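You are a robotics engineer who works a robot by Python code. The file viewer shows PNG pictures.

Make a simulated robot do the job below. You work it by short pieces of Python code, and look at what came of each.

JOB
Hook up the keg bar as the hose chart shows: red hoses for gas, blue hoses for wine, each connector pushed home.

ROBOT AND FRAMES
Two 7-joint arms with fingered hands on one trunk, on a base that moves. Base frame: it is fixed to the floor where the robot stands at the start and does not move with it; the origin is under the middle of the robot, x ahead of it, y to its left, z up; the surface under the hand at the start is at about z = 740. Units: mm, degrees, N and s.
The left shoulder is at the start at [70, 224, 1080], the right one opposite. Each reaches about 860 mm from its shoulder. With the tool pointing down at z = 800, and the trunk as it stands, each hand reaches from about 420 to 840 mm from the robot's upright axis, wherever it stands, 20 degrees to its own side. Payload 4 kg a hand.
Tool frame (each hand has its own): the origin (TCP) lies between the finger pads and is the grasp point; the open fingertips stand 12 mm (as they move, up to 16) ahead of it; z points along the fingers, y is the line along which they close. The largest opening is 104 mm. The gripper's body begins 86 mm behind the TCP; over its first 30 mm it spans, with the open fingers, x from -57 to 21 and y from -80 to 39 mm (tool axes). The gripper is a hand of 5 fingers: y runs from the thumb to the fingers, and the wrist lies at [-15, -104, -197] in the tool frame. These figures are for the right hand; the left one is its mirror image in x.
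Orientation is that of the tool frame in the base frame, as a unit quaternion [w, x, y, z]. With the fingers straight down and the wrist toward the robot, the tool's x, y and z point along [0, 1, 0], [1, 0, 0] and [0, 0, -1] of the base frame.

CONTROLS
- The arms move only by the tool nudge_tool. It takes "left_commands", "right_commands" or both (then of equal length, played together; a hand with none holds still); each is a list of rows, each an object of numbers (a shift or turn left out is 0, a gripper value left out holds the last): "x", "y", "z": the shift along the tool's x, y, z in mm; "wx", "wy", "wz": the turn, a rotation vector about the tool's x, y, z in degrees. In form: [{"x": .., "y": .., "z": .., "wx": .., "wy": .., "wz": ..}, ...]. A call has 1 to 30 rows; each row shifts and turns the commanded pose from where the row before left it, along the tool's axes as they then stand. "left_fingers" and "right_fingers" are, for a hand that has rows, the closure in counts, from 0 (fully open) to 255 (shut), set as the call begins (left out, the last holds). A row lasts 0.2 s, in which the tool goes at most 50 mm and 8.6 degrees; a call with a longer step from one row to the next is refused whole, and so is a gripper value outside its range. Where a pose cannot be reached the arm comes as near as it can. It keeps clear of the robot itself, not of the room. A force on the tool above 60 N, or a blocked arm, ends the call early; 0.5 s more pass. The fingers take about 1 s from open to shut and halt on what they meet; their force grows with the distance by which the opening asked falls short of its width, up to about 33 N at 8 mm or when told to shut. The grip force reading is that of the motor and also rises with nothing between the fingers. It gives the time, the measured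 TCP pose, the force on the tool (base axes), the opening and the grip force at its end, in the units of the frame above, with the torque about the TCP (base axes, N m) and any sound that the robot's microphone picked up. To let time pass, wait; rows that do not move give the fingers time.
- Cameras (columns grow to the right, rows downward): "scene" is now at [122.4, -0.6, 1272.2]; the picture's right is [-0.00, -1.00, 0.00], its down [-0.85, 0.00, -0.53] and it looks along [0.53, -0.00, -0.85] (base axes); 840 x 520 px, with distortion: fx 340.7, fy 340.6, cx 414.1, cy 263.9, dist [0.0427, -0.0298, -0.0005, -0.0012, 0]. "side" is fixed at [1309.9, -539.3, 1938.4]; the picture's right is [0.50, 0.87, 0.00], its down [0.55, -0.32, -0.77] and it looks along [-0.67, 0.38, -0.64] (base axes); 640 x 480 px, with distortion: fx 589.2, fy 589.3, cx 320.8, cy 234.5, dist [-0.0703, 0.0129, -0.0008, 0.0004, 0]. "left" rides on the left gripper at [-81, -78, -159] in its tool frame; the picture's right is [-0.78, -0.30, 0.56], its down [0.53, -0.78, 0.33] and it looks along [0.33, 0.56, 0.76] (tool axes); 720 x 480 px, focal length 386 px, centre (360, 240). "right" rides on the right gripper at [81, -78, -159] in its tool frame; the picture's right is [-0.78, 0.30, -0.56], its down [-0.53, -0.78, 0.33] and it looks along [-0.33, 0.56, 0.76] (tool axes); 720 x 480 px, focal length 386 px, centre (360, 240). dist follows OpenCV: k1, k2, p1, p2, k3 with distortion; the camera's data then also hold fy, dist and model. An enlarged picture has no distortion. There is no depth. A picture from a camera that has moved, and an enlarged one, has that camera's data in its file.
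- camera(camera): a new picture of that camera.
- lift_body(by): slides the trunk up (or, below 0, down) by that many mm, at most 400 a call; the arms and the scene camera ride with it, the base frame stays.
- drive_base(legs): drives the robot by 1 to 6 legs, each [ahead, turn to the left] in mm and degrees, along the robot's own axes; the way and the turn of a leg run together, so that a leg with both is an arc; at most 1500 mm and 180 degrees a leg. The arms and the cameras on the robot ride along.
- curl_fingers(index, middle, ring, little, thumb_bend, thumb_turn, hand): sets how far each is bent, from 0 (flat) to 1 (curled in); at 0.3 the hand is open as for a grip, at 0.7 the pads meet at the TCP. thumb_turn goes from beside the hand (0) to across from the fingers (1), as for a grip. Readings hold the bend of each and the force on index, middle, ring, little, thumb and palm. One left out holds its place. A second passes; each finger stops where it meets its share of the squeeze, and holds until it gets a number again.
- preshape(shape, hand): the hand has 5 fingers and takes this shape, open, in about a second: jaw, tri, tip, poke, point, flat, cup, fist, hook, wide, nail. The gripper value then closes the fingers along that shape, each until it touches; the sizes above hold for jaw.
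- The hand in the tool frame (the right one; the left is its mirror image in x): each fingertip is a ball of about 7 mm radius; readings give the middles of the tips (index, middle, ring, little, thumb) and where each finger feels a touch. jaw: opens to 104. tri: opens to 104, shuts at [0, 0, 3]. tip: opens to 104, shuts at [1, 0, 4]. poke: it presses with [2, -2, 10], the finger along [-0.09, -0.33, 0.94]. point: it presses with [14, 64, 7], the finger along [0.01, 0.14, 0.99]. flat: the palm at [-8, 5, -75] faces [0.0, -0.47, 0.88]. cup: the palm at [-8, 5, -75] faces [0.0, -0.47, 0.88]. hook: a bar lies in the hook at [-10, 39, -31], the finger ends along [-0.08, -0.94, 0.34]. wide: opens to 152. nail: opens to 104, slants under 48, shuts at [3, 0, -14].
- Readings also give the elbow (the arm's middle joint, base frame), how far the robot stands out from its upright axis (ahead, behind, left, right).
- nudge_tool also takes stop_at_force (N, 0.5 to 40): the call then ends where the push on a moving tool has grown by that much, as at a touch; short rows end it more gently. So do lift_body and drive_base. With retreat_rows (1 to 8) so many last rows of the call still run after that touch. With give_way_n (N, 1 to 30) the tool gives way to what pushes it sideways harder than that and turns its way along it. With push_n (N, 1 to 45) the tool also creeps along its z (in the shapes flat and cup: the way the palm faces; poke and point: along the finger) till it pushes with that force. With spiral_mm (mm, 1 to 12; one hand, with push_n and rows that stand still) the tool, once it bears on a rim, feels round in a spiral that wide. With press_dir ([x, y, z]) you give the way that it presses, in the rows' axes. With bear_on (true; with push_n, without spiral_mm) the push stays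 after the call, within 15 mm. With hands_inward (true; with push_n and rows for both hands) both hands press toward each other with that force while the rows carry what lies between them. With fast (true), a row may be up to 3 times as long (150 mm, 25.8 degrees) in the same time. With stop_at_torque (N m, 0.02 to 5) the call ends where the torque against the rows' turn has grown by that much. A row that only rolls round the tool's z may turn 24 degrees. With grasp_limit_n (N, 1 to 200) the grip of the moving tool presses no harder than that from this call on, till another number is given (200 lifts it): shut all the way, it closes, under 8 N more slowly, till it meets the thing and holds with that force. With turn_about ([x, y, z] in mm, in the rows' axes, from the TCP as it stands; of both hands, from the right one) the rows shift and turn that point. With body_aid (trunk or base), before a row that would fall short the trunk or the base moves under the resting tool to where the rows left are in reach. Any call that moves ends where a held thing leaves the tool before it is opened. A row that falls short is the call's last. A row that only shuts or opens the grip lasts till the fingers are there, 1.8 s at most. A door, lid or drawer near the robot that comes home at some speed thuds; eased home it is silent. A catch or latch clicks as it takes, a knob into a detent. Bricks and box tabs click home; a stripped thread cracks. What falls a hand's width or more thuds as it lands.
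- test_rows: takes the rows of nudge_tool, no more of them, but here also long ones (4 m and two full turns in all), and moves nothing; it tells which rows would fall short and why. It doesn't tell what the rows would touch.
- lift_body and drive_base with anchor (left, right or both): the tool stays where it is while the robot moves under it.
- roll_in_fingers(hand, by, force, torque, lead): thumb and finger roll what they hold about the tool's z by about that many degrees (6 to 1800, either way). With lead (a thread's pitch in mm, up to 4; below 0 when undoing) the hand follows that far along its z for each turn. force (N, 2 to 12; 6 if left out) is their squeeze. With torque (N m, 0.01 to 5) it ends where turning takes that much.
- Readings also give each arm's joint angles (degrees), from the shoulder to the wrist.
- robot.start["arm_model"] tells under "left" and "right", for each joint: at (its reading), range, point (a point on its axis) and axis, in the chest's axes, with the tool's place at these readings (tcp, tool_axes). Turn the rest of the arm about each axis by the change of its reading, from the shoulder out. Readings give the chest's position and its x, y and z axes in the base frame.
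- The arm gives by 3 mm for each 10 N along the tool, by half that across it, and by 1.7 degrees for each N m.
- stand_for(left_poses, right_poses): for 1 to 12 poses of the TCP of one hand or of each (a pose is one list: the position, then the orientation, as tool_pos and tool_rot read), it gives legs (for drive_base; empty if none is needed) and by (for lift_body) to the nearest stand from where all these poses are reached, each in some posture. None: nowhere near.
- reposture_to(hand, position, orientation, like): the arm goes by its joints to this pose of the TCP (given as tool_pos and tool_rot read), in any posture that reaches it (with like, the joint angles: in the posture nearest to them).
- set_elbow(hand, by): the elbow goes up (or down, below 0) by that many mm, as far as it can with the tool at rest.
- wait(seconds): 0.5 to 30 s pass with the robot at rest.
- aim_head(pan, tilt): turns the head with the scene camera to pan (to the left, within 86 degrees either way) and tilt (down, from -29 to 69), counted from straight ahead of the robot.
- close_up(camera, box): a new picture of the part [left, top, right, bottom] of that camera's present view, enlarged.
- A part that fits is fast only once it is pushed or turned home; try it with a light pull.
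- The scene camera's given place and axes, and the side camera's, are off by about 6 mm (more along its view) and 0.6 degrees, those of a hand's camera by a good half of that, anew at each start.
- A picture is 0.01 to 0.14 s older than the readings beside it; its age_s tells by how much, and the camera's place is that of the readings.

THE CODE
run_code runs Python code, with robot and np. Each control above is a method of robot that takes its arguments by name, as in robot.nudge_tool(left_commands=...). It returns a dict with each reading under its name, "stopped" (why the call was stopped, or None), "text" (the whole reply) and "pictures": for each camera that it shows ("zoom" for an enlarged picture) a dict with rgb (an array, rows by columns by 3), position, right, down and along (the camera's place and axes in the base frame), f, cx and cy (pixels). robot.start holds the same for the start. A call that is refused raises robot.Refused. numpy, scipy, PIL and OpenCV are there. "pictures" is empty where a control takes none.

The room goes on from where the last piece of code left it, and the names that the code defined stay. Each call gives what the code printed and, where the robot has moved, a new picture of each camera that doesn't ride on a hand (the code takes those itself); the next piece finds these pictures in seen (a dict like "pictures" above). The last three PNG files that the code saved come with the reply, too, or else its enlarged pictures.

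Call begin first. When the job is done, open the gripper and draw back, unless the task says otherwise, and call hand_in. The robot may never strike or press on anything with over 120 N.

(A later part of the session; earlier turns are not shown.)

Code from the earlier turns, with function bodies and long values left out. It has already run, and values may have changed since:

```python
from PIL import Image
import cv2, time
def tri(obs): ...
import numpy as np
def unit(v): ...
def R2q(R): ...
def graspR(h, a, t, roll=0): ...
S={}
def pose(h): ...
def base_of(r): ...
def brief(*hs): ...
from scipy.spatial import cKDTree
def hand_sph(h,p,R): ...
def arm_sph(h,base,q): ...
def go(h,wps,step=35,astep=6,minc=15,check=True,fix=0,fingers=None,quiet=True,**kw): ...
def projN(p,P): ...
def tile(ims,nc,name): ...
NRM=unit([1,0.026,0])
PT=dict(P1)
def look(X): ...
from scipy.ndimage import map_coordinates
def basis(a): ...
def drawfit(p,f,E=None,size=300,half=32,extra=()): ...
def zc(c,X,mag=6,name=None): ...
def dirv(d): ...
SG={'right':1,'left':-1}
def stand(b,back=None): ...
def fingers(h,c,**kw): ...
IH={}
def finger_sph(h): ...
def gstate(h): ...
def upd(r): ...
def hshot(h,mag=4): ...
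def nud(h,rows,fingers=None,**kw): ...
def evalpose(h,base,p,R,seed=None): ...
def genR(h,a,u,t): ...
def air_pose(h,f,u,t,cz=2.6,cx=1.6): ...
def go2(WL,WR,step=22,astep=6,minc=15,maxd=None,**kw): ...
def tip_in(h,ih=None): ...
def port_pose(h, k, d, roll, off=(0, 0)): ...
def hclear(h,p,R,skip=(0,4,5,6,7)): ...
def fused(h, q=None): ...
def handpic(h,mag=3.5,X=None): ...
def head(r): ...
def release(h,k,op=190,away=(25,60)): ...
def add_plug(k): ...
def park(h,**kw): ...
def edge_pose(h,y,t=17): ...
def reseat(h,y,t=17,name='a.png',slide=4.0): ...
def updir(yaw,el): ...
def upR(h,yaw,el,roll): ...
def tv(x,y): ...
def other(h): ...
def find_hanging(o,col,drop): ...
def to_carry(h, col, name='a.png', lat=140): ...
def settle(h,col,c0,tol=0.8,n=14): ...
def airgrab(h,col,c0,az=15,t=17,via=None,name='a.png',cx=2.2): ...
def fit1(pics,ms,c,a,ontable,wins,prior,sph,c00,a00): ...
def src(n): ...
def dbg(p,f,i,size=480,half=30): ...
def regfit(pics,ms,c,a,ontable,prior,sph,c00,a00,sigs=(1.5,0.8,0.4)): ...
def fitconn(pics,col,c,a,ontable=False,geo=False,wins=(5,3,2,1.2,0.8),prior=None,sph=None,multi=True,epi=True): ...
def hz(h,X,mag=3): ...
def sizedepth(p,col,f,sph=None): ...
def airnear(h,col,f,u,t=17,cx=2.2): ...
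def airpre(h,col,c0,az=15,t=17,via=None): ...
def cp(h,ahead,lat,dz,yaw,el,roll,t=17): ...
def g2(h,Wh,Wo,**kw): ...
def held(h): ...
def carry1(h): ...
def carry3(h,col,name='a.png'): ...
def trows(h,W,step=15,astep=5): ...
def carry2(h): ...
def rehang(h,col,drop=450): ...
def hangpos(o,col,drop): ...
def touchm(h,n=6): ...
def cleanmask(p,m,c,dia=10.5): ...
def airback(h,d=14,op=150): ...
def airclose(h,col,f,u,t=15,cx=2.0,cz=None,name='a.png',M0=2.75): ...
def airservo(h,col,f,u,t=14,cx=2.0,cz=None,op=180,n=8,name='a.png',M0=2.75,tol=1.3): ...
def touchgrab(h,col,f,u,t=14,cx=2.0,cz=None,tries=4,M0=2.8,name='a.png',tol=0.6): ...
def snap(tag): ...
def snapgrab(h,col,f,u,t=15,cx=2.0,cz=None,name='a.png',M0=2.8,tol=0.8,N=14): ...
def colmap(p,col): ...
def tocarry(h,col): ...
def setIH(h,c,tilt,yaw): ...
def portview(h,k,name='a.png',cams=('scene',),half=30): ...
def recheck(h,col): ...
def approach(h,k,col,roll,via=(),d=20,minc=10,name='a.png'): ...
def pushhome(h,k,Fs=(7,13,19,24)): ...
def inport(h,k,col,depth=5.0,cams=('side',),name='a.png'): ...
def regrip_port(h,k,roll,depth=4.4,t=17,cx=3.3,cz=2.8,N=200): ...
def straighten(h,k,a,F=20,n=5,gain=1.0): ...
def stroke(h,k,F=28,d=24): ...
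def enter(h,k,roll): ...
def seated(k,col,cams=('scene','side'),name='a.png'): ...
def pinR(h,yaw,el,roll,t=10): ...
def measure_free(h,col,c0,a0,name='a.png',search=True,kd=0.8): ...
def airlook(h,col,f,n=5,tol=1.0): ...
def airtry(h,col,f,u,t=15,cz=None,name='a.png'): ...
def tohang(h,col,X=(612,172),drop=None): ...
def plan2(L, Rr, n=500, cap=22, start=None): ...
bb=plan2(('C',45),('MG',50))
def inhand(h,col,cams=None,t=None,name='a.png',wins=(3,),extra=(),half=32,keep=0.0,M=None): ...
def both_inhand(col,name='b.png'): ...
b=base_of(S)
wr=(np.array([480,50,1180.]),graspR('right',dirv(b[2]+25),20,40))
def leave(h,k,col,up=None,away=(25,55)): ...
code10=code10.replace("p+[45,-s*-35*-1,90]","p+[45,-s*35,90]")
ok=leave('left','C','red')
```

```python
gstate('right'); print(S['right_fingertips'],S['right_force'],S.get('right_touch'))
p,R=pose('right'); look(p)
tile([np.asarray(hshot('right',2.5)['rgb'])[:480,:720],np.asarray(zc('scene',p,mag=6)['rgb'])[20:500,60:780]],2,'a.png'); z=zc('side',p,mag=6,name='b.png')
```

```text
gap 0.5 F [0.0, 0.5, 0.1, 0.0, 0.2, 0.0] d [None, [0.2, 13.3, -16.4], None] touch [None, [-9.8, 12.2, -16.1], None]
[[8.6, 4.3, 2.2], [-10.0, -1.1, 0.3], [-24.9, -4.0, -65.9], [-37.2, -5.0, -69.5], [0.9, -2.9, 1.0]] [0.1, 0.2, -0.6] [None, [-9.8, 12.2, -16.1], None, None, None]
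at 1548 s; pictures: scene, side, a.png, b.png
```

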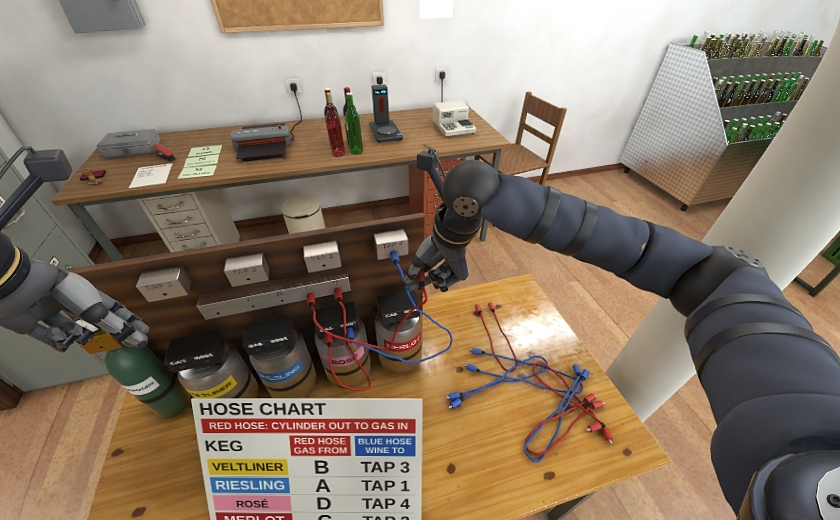

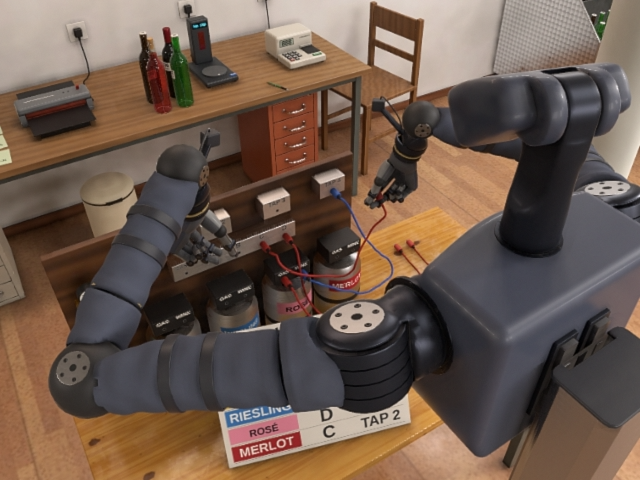

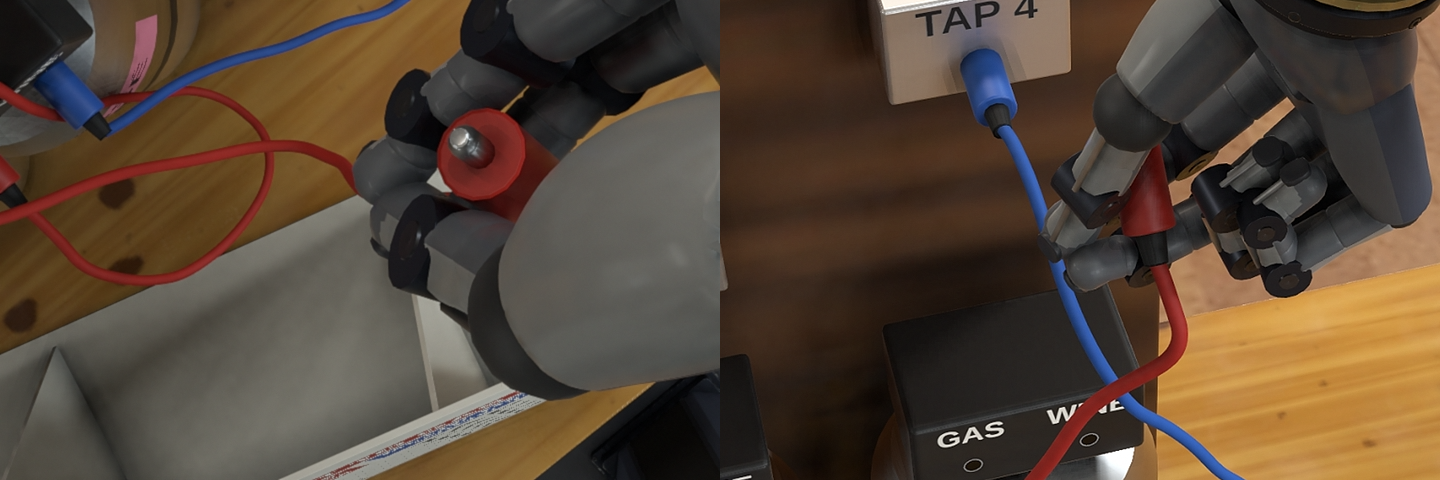

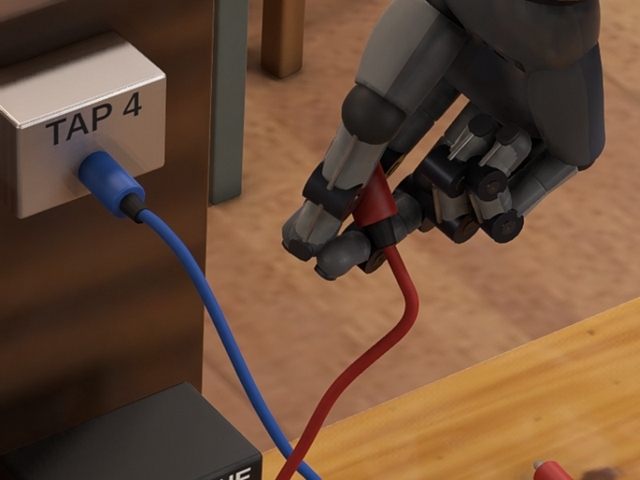

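```python
X=np.array([490,10,1090.]); a=zc('scene',X,mag=4,name='a.png'); s_=zc('side',X,mag=5,name='b.png'); brief('left'); brief('right')
print(a['rgb'].shape,s_['rgb'].shape)
```

```text
t 1548.0 stopped None base [1020.5  -62.9 -177.2 1399.5]
  left [564.5, -313.8, 1259.2] [-0.284, 0.876, -0.39, -0.003] F [-0.6, 0.0, -0.6] gap 26.7 grip 0.1 q [73.0, 60.0, -55.0, 116.0, 83.0, -100.0, 94.0]
t 1548.0 stopped None base [1020.5  -62.9 -177.2 1399.5]
  right [482.7, 50.3, 1179.3] [-0.076, -0.166, 0.913, -0.365] F [-0.7, -0.9, -0.8] gap 0.5 grip 14.0 q [67.0, 46.0, -63.0, 109.0, 71.0, -90.0, 134.0]
(519, 840, 3) (480, 640, 3)
at 1548 s; pictures: a.png, b.png
```

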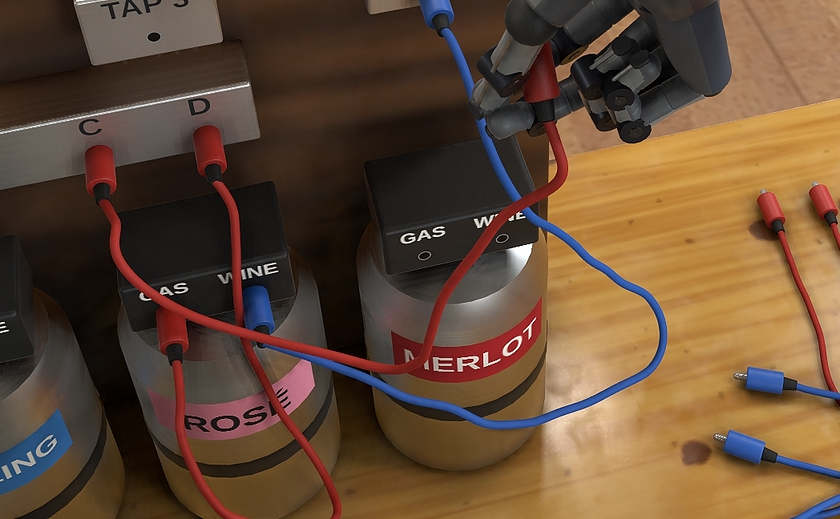

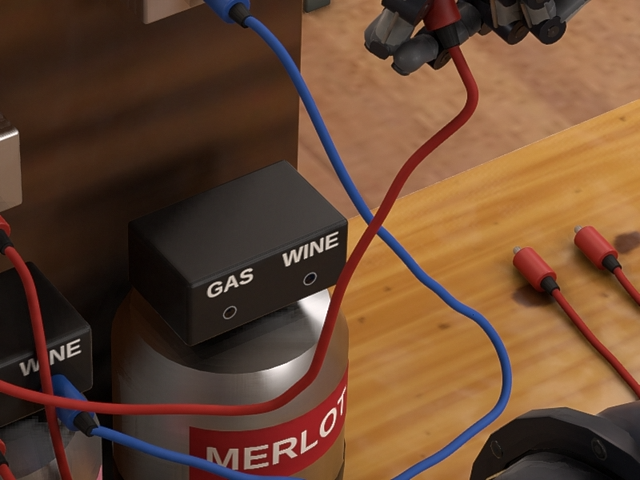

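```python
go('left',[(np.array([560,-170,1180.]),graspR('left',updir(150,35),15,-45))],minc=30,step=20)
l=hz('left',X,2); Image.fromarray(np.asarray(l['rgb'])).save('a.png'); print(l['position']); brief('left')
```

```text
[ 586.54 -259.99 1341.61]
t 1550.3 stopped None base [1020.7  -62.8 -177.2 1399.6]
  left [560.7441702773662, -170.80041020879662, 1181.0204013364994] [-0.46630690088298665, 0.7910378802273703, -0.28158654351926976, -0.2784348482915949] F [-0.7, 0.0, 0.5] gap 26.7 grip 0.1 q [43.0, 59.0, -56.0, 132.0, 48.0, -55.0, 134.0]
at 1550 s; pictures: scene, side, a.png
```

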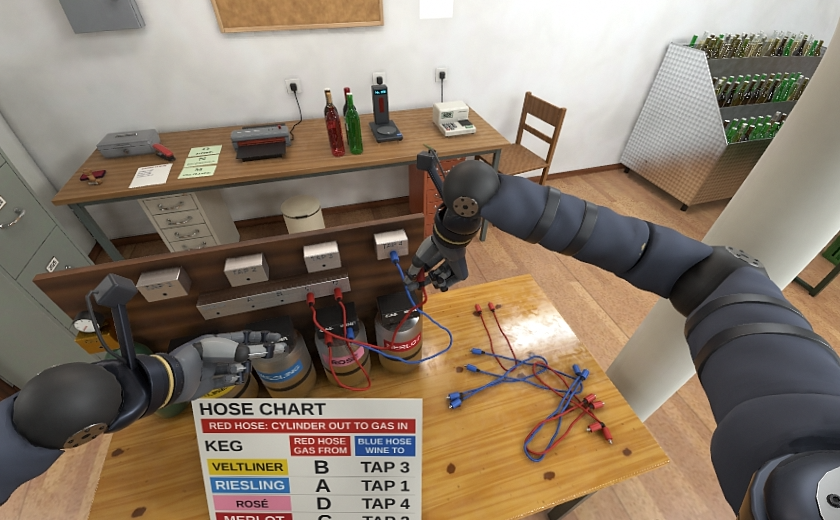

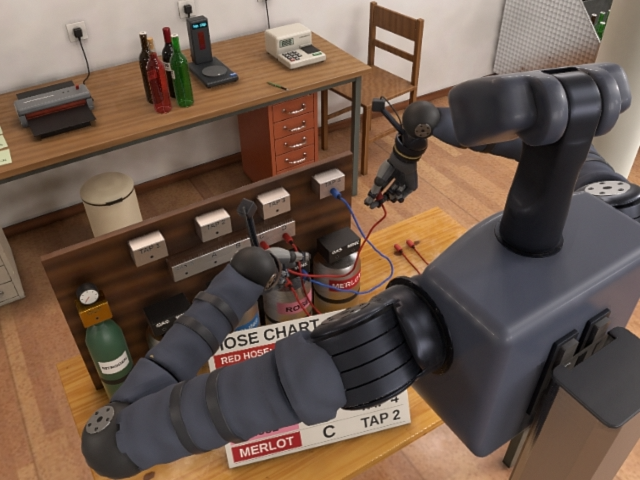

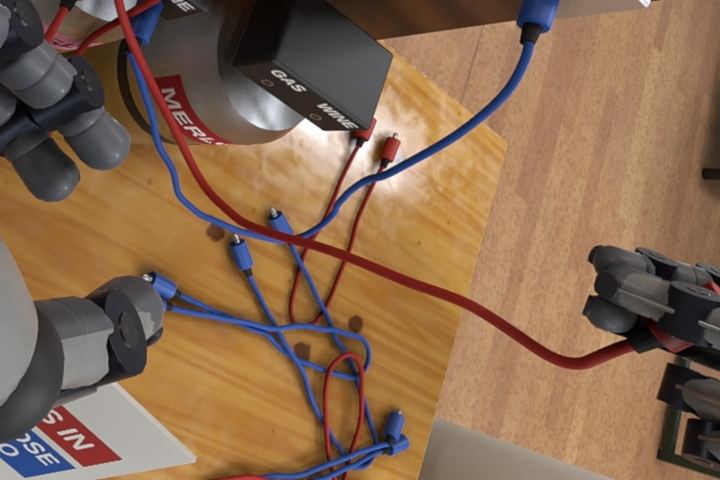

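```python
code10+=r'''
def dense(P,step=2.):
    P=np.array(P,float); s=np.r_[0,np.cumsum(np.linalg.norm(np.diff(P,axis=0),axis=1))]; t=np.arange(0,s[-1],step)
    return np.stack([np.interp(t,s,P[:,i]) for i in range(P.shape[1])],1)
def snapline(p,P,col,w=9):
    m=cv2.GaussianBlur(colmap(p,col),(0,0),1.0); Q=dense(P,6.); T=np.gradient(Q,axis=0); T/=np.linalg.norm(T,axis=1)[:,None]; N=np.stack([T[:,1],-T[:,0]],1); ts=np.arange(-w,w+.1,.5); out=[]
    for q,n in zip(Q,N):
        for _ in range(2):
            pts=q+ts[:,None]*n; v=map_coordinates(m,[pts[:,1],pts[:,0]],order=1)
            if v.sum()>2: q=q+n*(v@ts)/v.sum()
        out.append(q)
    return np.array(out)
def raydir(p,u):
    return unit(np.array(p['along'])+np.array(p['right'])*(u[0]-p['cx'])/p['f']+np.array(p['down'])*(u[1]-p['cy'])/p['f'])
def trace(p0,P0,others,col,d=(250,900),every=3):
    Q=snapline(p0,P0,col)[::every]; trees=[(p,cKDTree(dense(snapline(p,P,col),0.5))) for p,P in others]; out=[]; ds=np.arange(d[0],d[1],0.5)
    for u in Q:
        X=np.array(p0['position'])+ds[:,None]*raydir(p0,u); e=0
        for p,t in trees:
            z=(X-p['position'])@p['along']; e=e+(t.query(projN(p,X))[0]*np.abs(z)/p['f'])**2+(z<30)*1e6
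        i=e.argmin(); out.append(np.r_[X[i],np.sqrt(e[i])])
    return np.array(out)
'''
open('/workdir/runs/start0/lib10.py','w').write(code10); exec(code10)
Pa=[(549,125),(560,155),(560,178),(545,193),(512,210),(480,246),(447,290),(432,330),(422,362),(400,369),(340,360),(260,339),(180,318),(140,290),(117,250),(113,220),(104,200)]
Ps=[(454,50),(470,88),(470,110),(445,135),(410,165),(380,218),(345,278),(328,330),(312,375),(275,403),(220,411),(100,407),(0,386)]
Pl=[(632,345),(590,360),(565,362),(540,350),(490,316),(440,293),(380,269),(300,242),(245,224),(205,188),(170,120),(140,60),(122,10)]
H=trace(l,Pl,[(a,Pa),(s_,Ps)],'red',d=(150,600)); sl=np.r_[0,np.cumsum(np.linalg.norm(np.diff(H[:,:3],axis=0),axis=1))]
print(np.c_[sl,H].round(1))
```

```text
[[   0.   496.9   70.9 1177.8    2.1]
 [   7.2  499.4   72.3 1171.2    0.6]
 [  14.5  503.3   73.7 1165.2    0.5]
 [  21.9  507.1   74.7 1158.8    0.5]
 [  28.4  508.5   73.3 1152.6    0.4]
 [  34.6  507.9   70.1 1147.3    0.3]
 [  41.   506.3   66.2 1142.5    0.2]
 [  47.4  504.5   62.2 1137.8    0.1]
 [  54.   502.6   58.1 1133.1    0.2]
 [  60.7  500.9   53.8 1128.3    0.2]
 [  67.5  499.5   49.7 1123.     0.3]
 [  74.6  498.6   46.3 1116.8    0.3]
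 [  81.7  498.4   42.4 1110.8    0.3]
 [  89.2  498.2   39.1 1104.1    0.3]
 [  96.9  497.7   35.9 1097.1    0.4]
 [ 104.7  497.    32.1 1090.4    0.5]
 [ 112.7  496.2   28.4 1083.4    0.4]
 [ 121.1  495.4   24.7 1075.9    0.4]
 [ 129.8  494.7   21.2 1068.     0.2]
 [ 139.2  494.    18.5 1058.9    0.4]
 [ 149.5  493.6   16.2 1049.     0.5]
 [ 159.9  493.6   13.6 1038.9    0.4]
 [ 171.7  492.3   11.7 1027.3    0.5]
 [ 183.3  491.6    9.1 1016.     0.3]
 [ 195.4  488.5    6.3 1004.7    0.1]
 [ 206.9  483.9    2.1  995.     0.6]
 [ 216.9  480.1   -5.6  989.8    1.3]
 [ 227.1  474.5  -12.1  984.4    0.2]
 [ 237.3  468.6  -20.2  982.1    0.2]
 [ 248.4  463.2  -29.9  983.1    0.5]
 [ 259.5  454.5  -34.9  978.7    1.5]
 [ 270.3  449.5  -44.5  979.     1.6]
 [ 281.1  444.6  -54.2  979.5    1.3]
 [ 292.4  440.5  -64.5  981.5    1.2]
 [ 303.9  437.   -75.2  983.9    1.1]
 [ 319.8  435.8  -88.4  992.8    0.7]
 [ 334.   433.5  -99.9 1000.7    0.2]
 [ 347.9  422.3 -102.3  992.9    3.8]]
at 1550 s; pictures: none, as the robot has not moved
```

```python
Pp=np.array([496.4,29.3,1085.2]); ah=unit(H[13,:3]-H[19,:3]); print(ah)
Rp=genR('left',ah,[-0.15,1,-0.3],3); pp_=Pp-Rp@[0,-0.5,2.2]; b=base_of(S)
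print(evalpose('left',b,pp_,Rp),hclear('left',pp_,Rp))
fingers('left',165)
go('left',[(pp_-Rp[:,2]*90+[20,0,10],Rp),(pp_-Rp[:,2]*16,Rp)],minc=12,step=12,quiet=False); look(Pp); upd(robot.wait(seconds=1))
def showcurve(p,Hs,X,half=45,size=420):
    im=np.asarray(p['rgb']).astype(np.uint8).copy(); kk=p['f']/((X-p['position'])@p['along']); u=projN(p,X); s=size/(2*half*kk)
    M=np.float32([[s,0,size/2-s*u[0]],[0,s,size/2-s*u[1]]]); im=cv2.warpAffine(im,M,(size,size),flags=cv2.INTER_CUBIC)
    for Y in Hs: cv2.circle(im,tuple(int(round(v)) for v in (projN(p,Y)-u)*s+size/2),2,(0,255,0),-1)
    cv2.drawMarker(im,(size//2,size//2),(255,255,0),0,10,1); return im
tile([showcurve(q,H[:,:3],Pp) for q in (hz('left',Pp,3),zc('scene',Pp,6),zc('side',Pp,6))],3,'a.png'); gstate('right')
```

```text
[0.08 0.41 0.91]
(26.681765067372105, array([ 37.7 ,  24.76, -73.83,  96.97, -24.79, -21.68, 141.22])) {'bar': (106, 12), 'chart': (64, 21), 'plugs': (105, 17)}
sim left {'err': 0.0, 'jm': 12, 'q': array([ 15.,  14., -42.,  99.,  26., -22.,  66.]), 'bar': (110, 12), 'chart': (68, 21), 'pillar': (639, 0), 'plugs': (107, 17), 'table': (298, 33), 'other': (62, 4)}
   gap 0.5 F [0.0, 0.5, 0.0, 0.0, 0.3, 0.0] d [None, [0.2, 13.5, -16.3], None] touch [None, [-9.8, 12.4, -16.0], None]
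at 1557 s; pictures: scene, side, a.png
```

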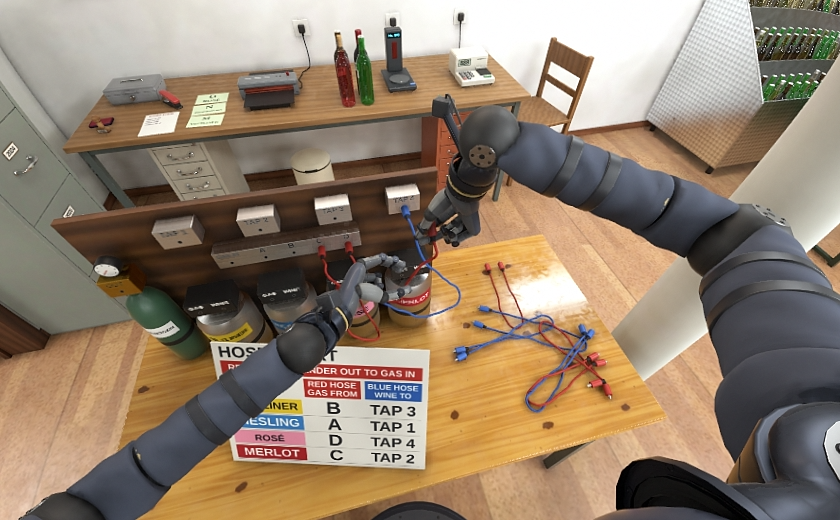

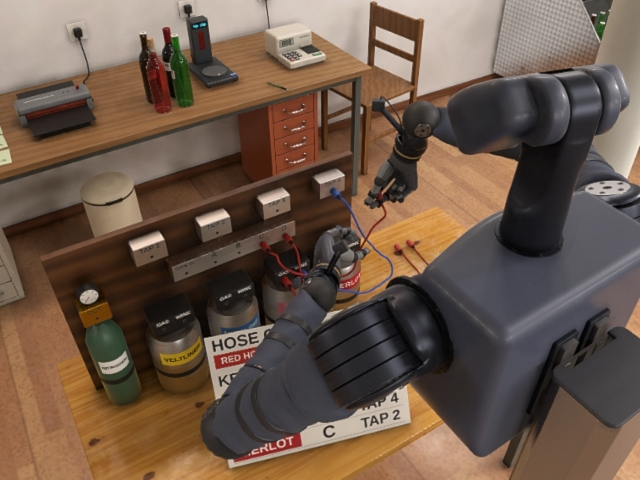

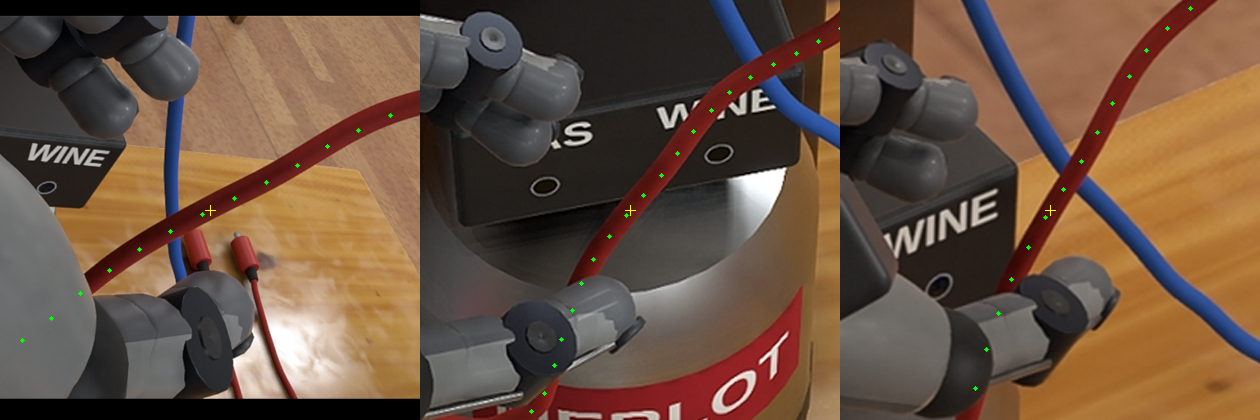

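```python
S['left_tool_pos']=fused('left')[0].tolist(); go('left',[(pp_,Rp)],step=6,check=False)
r=nud('left',[{}]*8,255,grasp_limit_n=15); print(head(r)); gstate('left'); print(S['left_fingertips']); gstate('right'); brief('left')
tile([showcurve(q,[],Pp,half=35) for q in (hz('left',Pp,3),zc('scene',Pp,6),zc('side',Pp,6))],3,'a.png')
```

```text
[]
   gap 0.2 F [0.0, 0.1, 0.0, 0.1, 0.0, 0.0] d [None, None, None] touch [None, None, None]
[[-6.4, 2.0, 4.1], [7.4, 0.2, 4.4], [25.2, -5.1, -65.4], [36.4, -6.1, -69.6], [0.5, -8.1, 2.8]]
   gap 0.5 F [0.1, 0.4, 0.0, 0.1, 0.1, 0.0] d [None, [-0.1, 12.5, -16.4], None] touch [None, [-10.1, 11.4, -16.1], None]
t 1561.6 stopped None base [1020.1  -61.8 -177.2 1398.5]
  left [495.4, 27.8, 1086.0] [-0.336, 0.583, -0.579, -0.461] F [-1.0, -0.7, 0.3] gap 0.2 grip 15.1 q [29.0, 21.0, -62.0, 97.0, -7.0, -19.0, 114.0]
at 1562 s; pictures: scene, side, a.png
```

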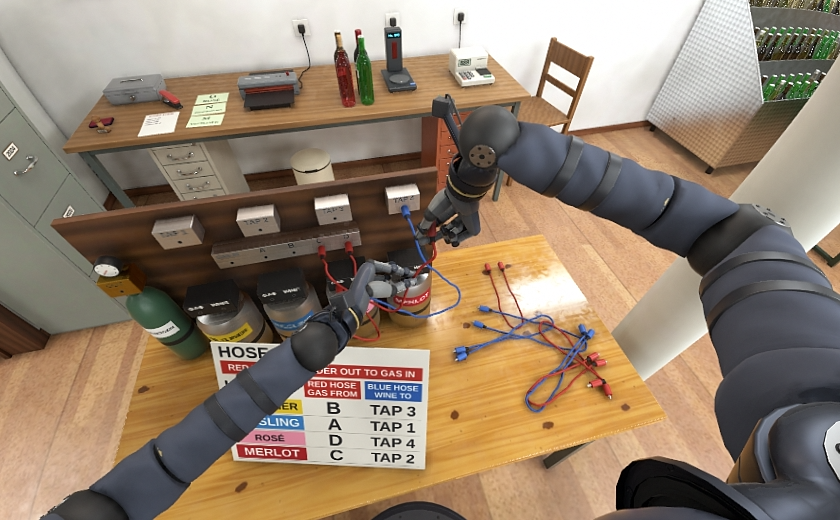

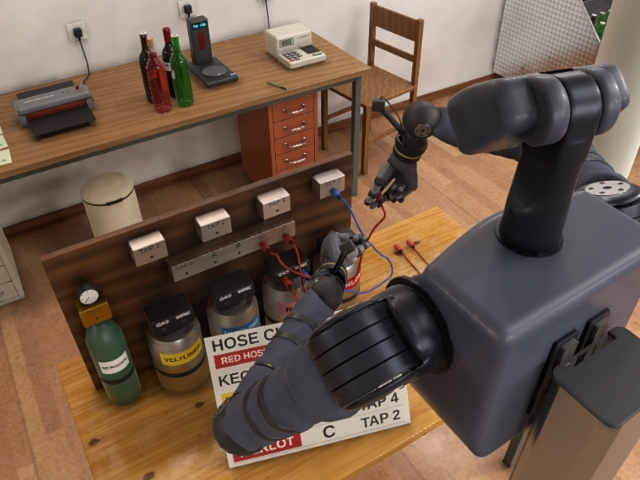

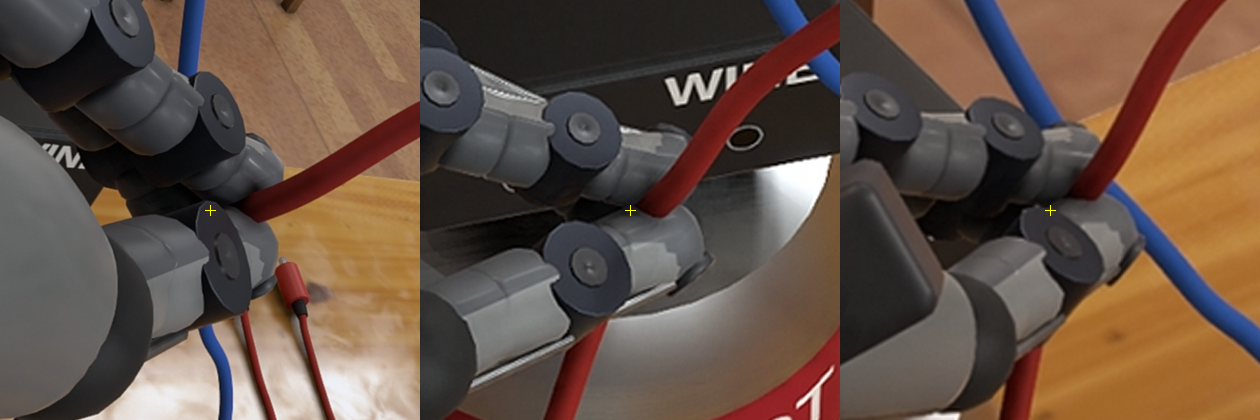

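```python
p,R=pose('left'); go('left',[(p+ah*22,R)],step=5,check=False); upd(robot.wait(seconds=0.7)); gstate('left'); gstate('right')
Y=Pp+ah*30; tile([showcurve(q,H[:,:3],Y,half=90) for q in (hz('left',Y,1.7),zc('scene',Y,5),zc('side',Y,6))],3,'a.png')
```

```text
gap 0.2 F [0.0, 0.1, 0.1, 0.0, 0.0, 0.1] d [None, None, None] touch [None, None, None]
   gap 0.5 F [0.2, 0.1, 0.0, 0.0, 0.2, 0.0] d [None, None, None] touch [None, None, None]
at 1564 s; pictures: scene, side, a.png
```

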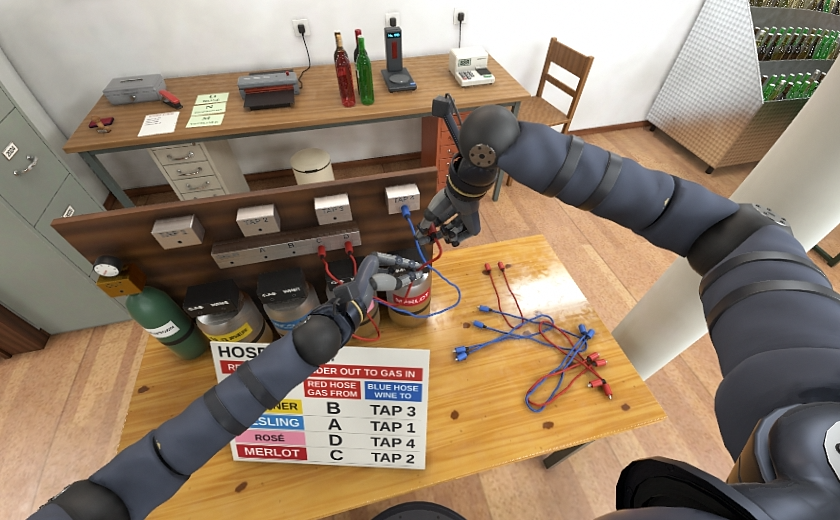

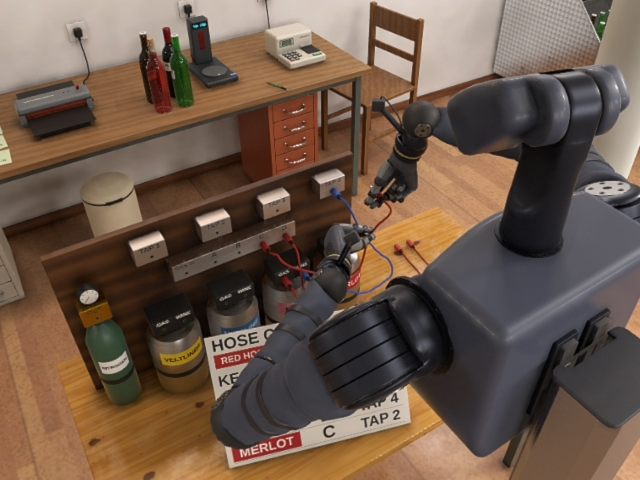

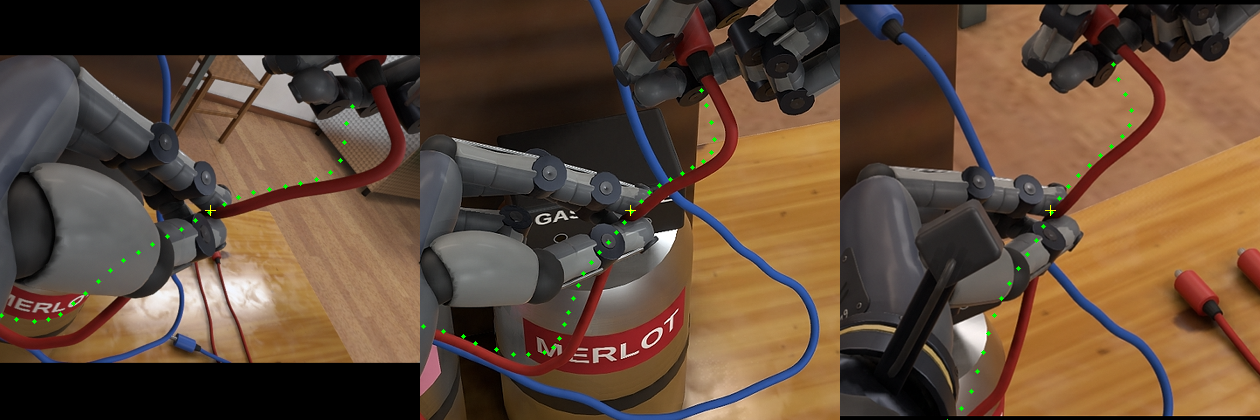

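```python
fingers('right',130); IH.pop('right',None); p,R=pose('right')
r=go('right',[(p-R[:,2]*45+[0,0,10],R),(p-R[:,2]*90+[0,40,30],R)],step=8,stop_at_force=3); upd(robot.wait(seconds=3))
Y=pose('left')[0]+[0,60,20]; look(Y); tile([showcurve(q,[],Y,half=120) for q in (hz('left',Y,1.2),zc('scene',Y,4),zc('side',Y,5))],3,'a.png'); brief('left'); brief('right')
```

```text
t 1575.5 stopped None base [1020.1  -61.8 -177.2 1398. ]
  left [496.5328886271607, 36.967502421181734, 1105.7800600376886] [-0.3356411055981422, 0.581868010993656, -0.5788774121639739, -0.4622505897254041] F [0.1, -0.3, 0.0] gap 0.2 grip 14.9 q [31.0, 21.0, -63.0, 99.0, -6.0, -22.0, 114.0]
t 1575.5 stopped None base [1020.1  -61.8 -177.2 1398. ]
  right [484.3, 154.4, 1275.2] [-0.076, -0.165, 0.912, -0.367] F [-0.3, -0.3, 0.1] gap 51.0 grip 0.1 q [74.0, 58.0, -54.0, 106.0, 84.0, -98.0, 122.0]
at 1576 s; pictures: scene, side, a.png
```

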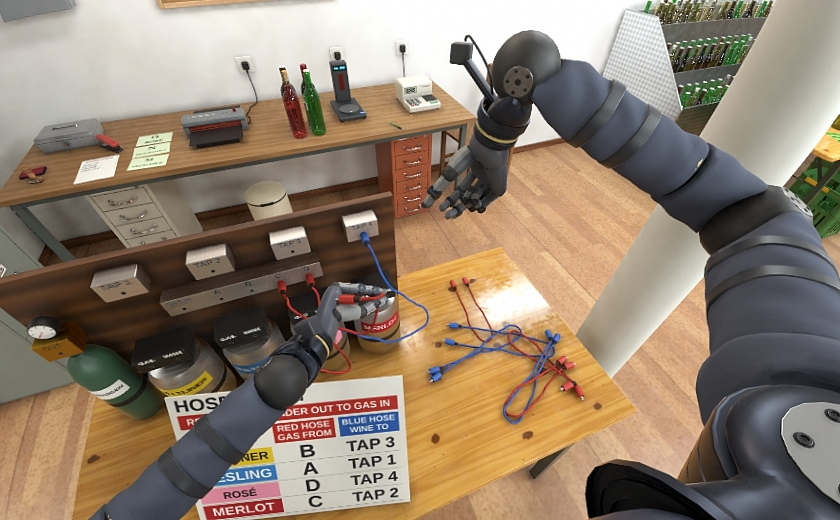

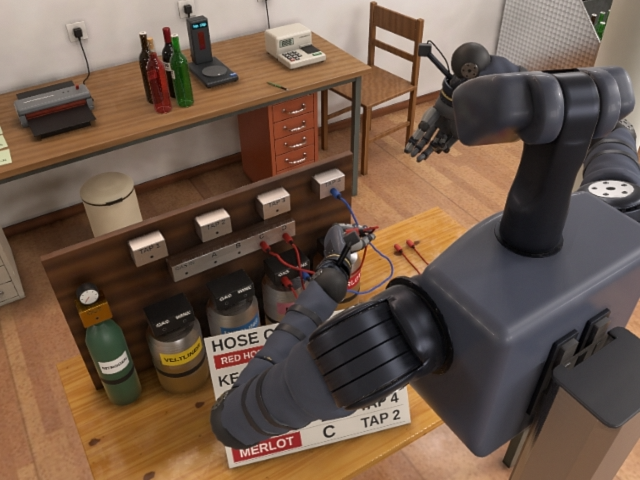

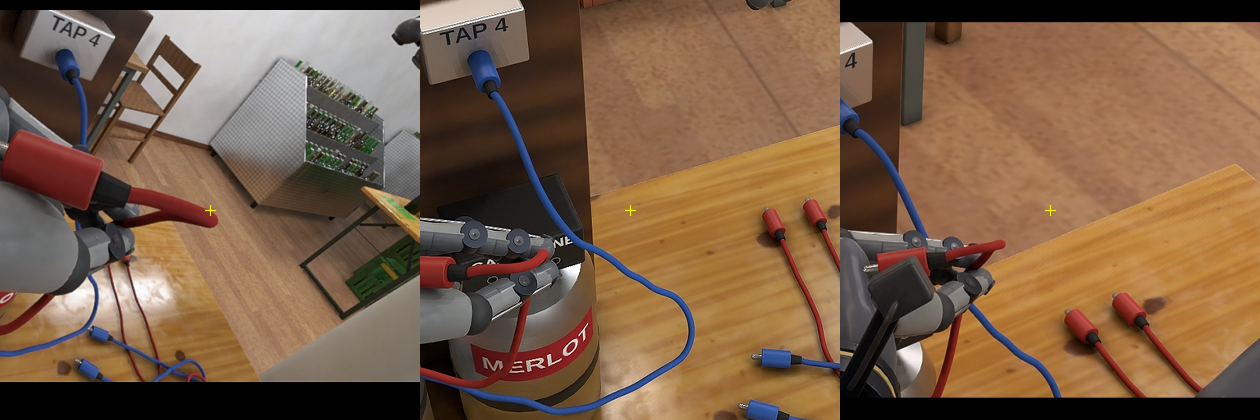

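```python
b=base_of(S)
for pos in ((450,30,1170),(470,60,1160),(480,0,1200)):
  for yaw in (60,30,0,-20):
    print(pos,yaw,[(ro,round(evalpose('left',b,np.array(pos,float),graspR('left',dirv(yaw),0,-ro))[0]),min(v[0] for v in hclear('left',np.array(pos,float),graspR('left',dirv(yaw),0,-ro),skip=()).values())) for ro in (-30,0,30)],round(np.linalg.norm(np.array(pos)-PT['C']-NRM*36)))
```

```text
(450, 30, 1170) 60 [(-30, 28, 86), (0, 19, 80), (30, -2, 63)] 236
(450, 30, 1170) 30 [(-30, 33, 87), (0, 21, 81), (30, -4, 70)] 236
(450, 30, 1170) 0 [(-30, 27, 91), (0, 16, 88), (30, -6, 77)] 236
(450, 30, 1170) -20 [(-30, 8, 87), (0, 8, 94), (30, -6, 89)] 236
(470, 60, 1160) 60 [(-30, 24, 96), (0, 14, 90), (30, -5, 73)] 261
(470, 60, 1160) 30 [(-30, 31, 100), (0, 17, 89), (30, -7, 74)] 261
(470, 60, 1160) 0 [(-30, 25, 94), (0, 13, 97), (30, -9, 92)] 261
(470, 60, 1160) -20 [(-30, 13, 91), (0, 6, 102), (30, -10, 107)] 261
(480, 0, 1200) 60 [(-30, 34, 135), (0, 25, 128), (30, 9, 108)] 247
(480, 0, 1200) 30 [(-30, 39, 134), (0, 28, 128), (30, 7, 111)] 247
(480, 0, 1200) 0 [(-30, 35, 136), (0, 24, 132), (30, 5, 118)] 247
(480, 0, 1200) -20 [(-30, 24, 131), (0, 18, 137), (30, 5, 127)] 247
at 1576 s; pictures: none, as the robot has not moved
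```

```python
go('right',[(np.array([560,260,1300.]),park('right')[1])],minc=20)
W=[(np.array([485,30,1160.]),graspR('left',updir(75,30),0,10)),(np.array([470,20,1200.]),graspR('left',updir(25,0),0,25))]
go('left',W,step=10,astep=4,minc=20,quiet=False); upd(robot.wait(seconds=3)); brief('left')
Y=pose('left')[0]+[60,20,-20]; look(Y); tile([showcurve(q,[],Y,half=120) for q in (hz('left',Y,1.2),zc('scene',Y,3),zc('side',Y,5))],3,'a.png')
```

```text
sim left {'err': 0.0, 'jm': 38, 'q': array([ 63.,  22., -66.,  96.,  68., -43.,  -2.]), 'bar': (115, 9), 'chart': (98, 21), 'pillar': (610, 8), 'plugs': (99, 9), 'table': (335, 33), 'other': (212, 8)}
t 1585.8 stopped None base [1021.5  -61.5 -177.2 1397.4]
  left [471.1, 19.1, 1199.5] [-0.045, -0.212, 0.952, 0.216] F [0.0, 1.6, -1.7] gap 0.2 grip 15.2 q [103.0, 21.0, -118.0, 96.0, 61.0, -4.0, 40.0]
at 1587 s; pictures: scene, side, a.png
```

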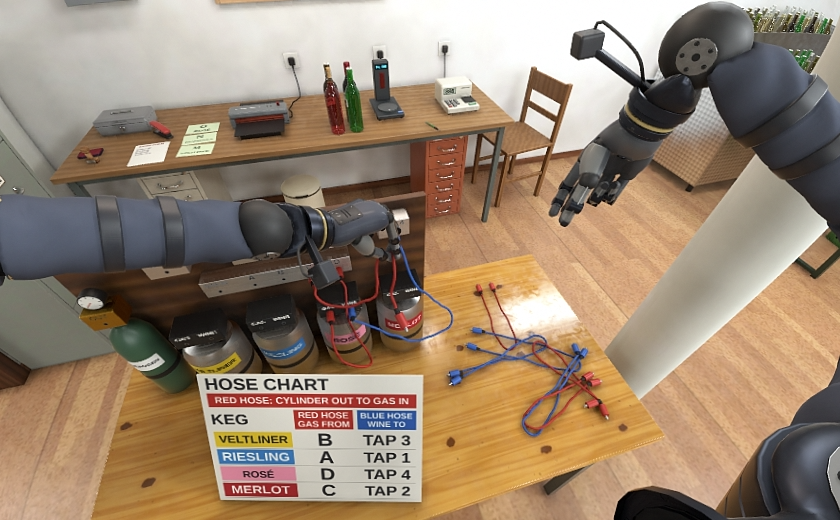

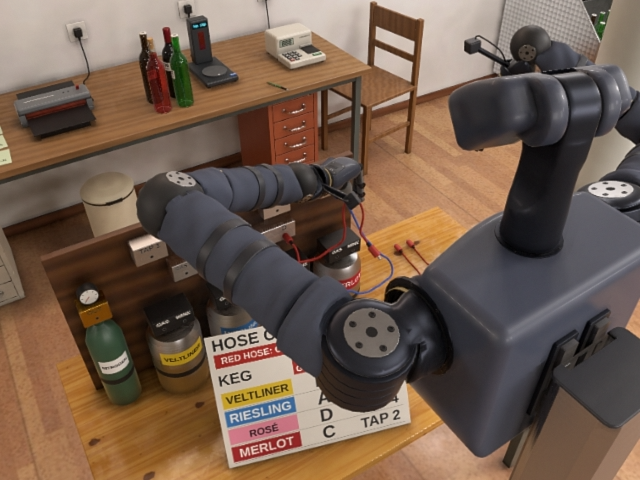

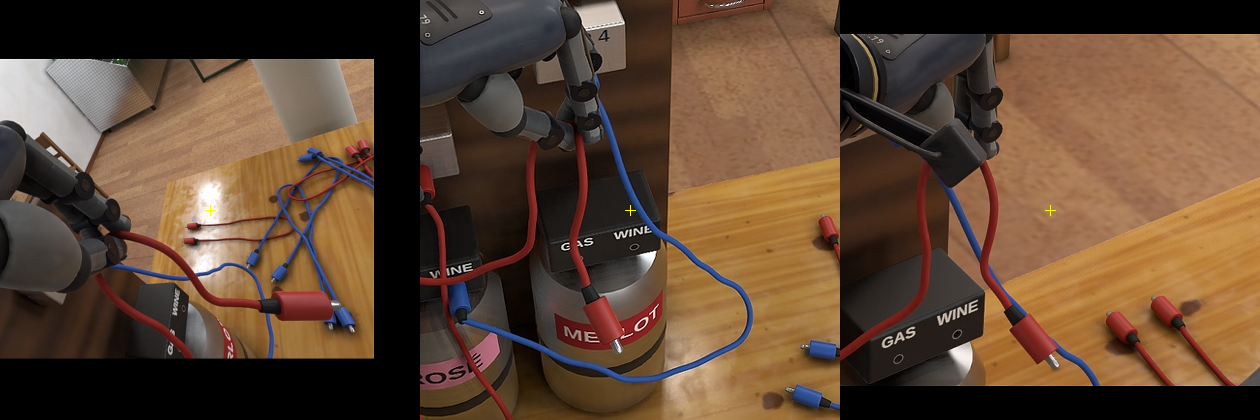

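```python
a=zc('scene',Y,3); l=hz('left',Y,1.2)
def unshow(p,X,uv,half,size=420):
    kk=p['f']/((X-p['position'])@p['along']); u=projN(p,X); s=size/(2*half*kk); return (np.array(uv,float)-size/2)/s+u
c0,e=tri([(l,*unshow(l,Y,(303,305),120)),(a,*unshow(a,Y,(603-420,319),120))]); c1,e1=tri([(l,*unshow(l,Y,(345,305),120)),(a,*unshow(a,Y,(618-420,350),120))]); print(c0,e,c1,e1)
pics=[hz('left',c0,4),zc('side',c0,6),zc('scene',c0,6)]
f=fitconn(pics[:2],'red',c0,unit(c1-c0)); print(f['c'],f['a'],f['n'],f['rms']); tile([drawfit(q,f) for q in pics],3,'a.png')
def hh(h,p,R):
    o=other(h); A,ra=hand_sph(h,p,R); B,rb=hand_sph(o,*pose(o)); C_,rc=arm_sph(o,base_of(S),S[o+'_joint angles']); B=np.vstack([B,C_]); rb=np.r_[rb,rc]
    return round(float((np.linalg.norm(A[:,None]-B[None],axis=2)-ra[:,None]-rb[None]).min()))
e1,e2=basis(f['a'])
for th in range(0,360,20):
    u=e1*np.cos(np.radians(th))+e2*np.sin(np.radians(th)); p,R=air_pose('right',f,u,17,cx=2,cz=3); ev=evalpose('right',base_of(S),p,R)
    print(th,u.round(2),round(ev[0]),ev[1].round(0),hh('right',p,R),{k:v[0] for k,v in hclear('right',p,R,skip=()).items()})
```

```text
[ 555.45   15.46 1112.6 ] [0.8506411925918286, 0.8506411925918494] [ 573.32   20.16 1103.68] [1.1661359768000528, 1.166135976800104]
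[ 554.51   14.88 1109.86] [ 0.79  0.27 -0.54] [79, 80] (0.12, 0.049, 0.04, [-1.0])
0 [ 0.32 -0.95  0.  ] -60 [0. 0. 0. 0. 0. 0. 0.] 25 {'bar': 42, 'chart': 101, 'plugs': 57}
20 [ 0.13 -0.95 -0.29] 6 [  79.   22. -136.   49. -157. -109. -159.] 25 {'bar': 81, 'chart': 103, 'plugs': 85}
40 [-0.08 -0.84 -0.54] 25 [  47.   37.  -54.   73.  138.  -90. -116.] 21 {'bar': 120, 'chart': 106, 'plugs': 121}
60 [-0.28 -0.63 -0.73] 40 [ 48.  45. -56.  92. 124. -72. -99.] 25 {'bar': 162, 'chart': 107, 'plugs': 153}
80 [-0.45 -0.34 -0.83] 43 [ 47.  46. -53. 106.  99. -67. -72.] 26 {'bar': 190, 'chart': 103, 'plugs': 167}
100 [-0.56 -0.01 -0.83] 34 [ 45.  38. -49. 115.  71. -80. -48.] 27 {'bar': 194, 'chart': 98, 'plugs': 172}
120 [-0.61  0.32 -0.73] 31 [ 100.   34. -115.  118.   72.  -55.   -9.] 22 {'bar': 189, 'chart': 94, 'plugs': 175}
140 [-0.58  0.61 -0.54] 34 [  93.   23. -108.  113.   64.  -81.    5.] -41 {'bar': 183, 'chart': 91, 'plugs': 171}
160 [-0.48  0.83 -0.29] 19 [  92.    9. -112.  103.   66.  -96.   14.] -40 {'bar': 176, 'chart': 81, 'plugs': 164}
180 [-0.32  0.95 -0.  ] 7 [  92.   -4. -121.   87.   73. -106.   19.] 17 {'bar': 160, 'chart': 74, 'plugs': 151}
200 [-0.13  0.95  0.29] -3 [  85.  -14. -129.   68.   76. -117.   19.] 57 {'bar': 141, 'chart': 68, 'plugs': 133}
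220 [0.08 0.84 0.54] -12 [  74.  -23. -139.   42.   74. -127.   12.] 59 {'bar': 124, 'chart': 39, 'plugs': 121}
240 [0.28 0.63 0.73] -60 [0. 0. 0. 0. 0. 0. 0.] 59 {'bar': 75, 'chart': -27, 'plugs': 91}
260 [0.45 0.34 0.83] -60 [0. 0. 0. 0. 0. 0. 0.] 55 {'bar': 18, 'chart': 35, 'plugs': 17}
280 [0.56 0.01 0.83] -60 [0. 0. 0. 0. 0. 0. 0.] 51 {'bar': -27, 'chart': 79, 'plugs': -32}
300 [ 0.61 -0.32  0.73] -60 [0. 0. 0. 0. 0. 0. 0.] 46 {'bar': -40, 'chart': 86, 'plugs': -22}
320 [ 0.58 -0.61  0.54] -60 [0. 0. 0. 0. 0. 0. 0.] 41 {'bar': -49, 'chart': 96, 'plugs': 52}
340 [ 0.48 -0.83  0.29] -60 [0. 0. 0. 0. 0. 0. 0.] 36 {'bar': -23, 'chart': 99, 'plugs': 46}
at 1587 s; pictures: a.png
```

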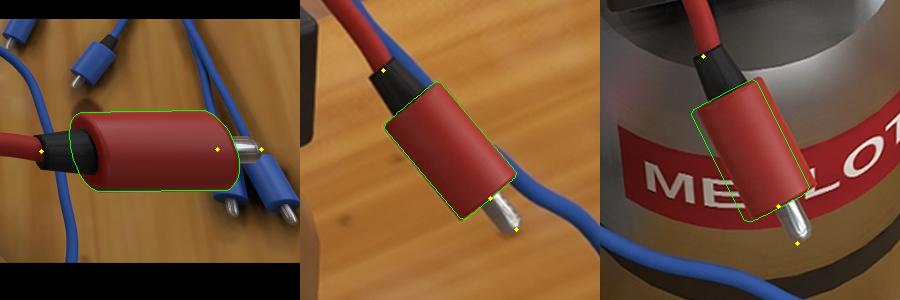

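```python
u=e1*np.cos(np.radians(85))+e2*np.sin(np.radians(85)); p,R=air_pose('right',f,u,17,cx=2,cz=3); dn=unit(R[:,2]-f['a']*(R[:,2]@f['a']))
fingers('right',155)
W=[(np.array([600,230,1250.]),graspR('right',dirv(290),15,0)),(p-dn*70+[30,90,10],R),(p-dn*45+f['a']*15,R),(p-dn*12,R)]
go('right',W,step=14,astep=5,minc=15,quiet=False); brief('right'); nud('right',[{}]*3,183); nud('right',[{}]*2,155); upd(robot.wait(seconds=2))
pics=[hz('right',f['c'],3.5),zc('side',f['c'],6),hz('left',f['c'],4),zc('scene',f['c'],6)]
tile([drawfit(q,f,half=40) for q in pics],4,'a.png')
```

```text
sim right {'err': 0.0, 'jm': 16, 'q': array([ 49.,  47., -54., 110.,  94., -68., -64.]), 'bar': (198, 13), 'chart': (110, 4), 'pillar': (267, 37), 'plugs': (176, 13), 'table': (372, 4), 'other': (29, 17)}
t 1597.2 stopped None base [1021.2  -61.9 -177.2 1399.4]
  right [557.8, 14.7, 1123.9] [0.062, 0.973, 0.18, -0.129] F [0.6, 0.3, 1.0] gap 41.6 grip 0.1 q [60.0, 51.0, -69.0, 110.0, 100.0, -59.0, -65.0]
at 1601 s; pictures: scene, side, a.png
```

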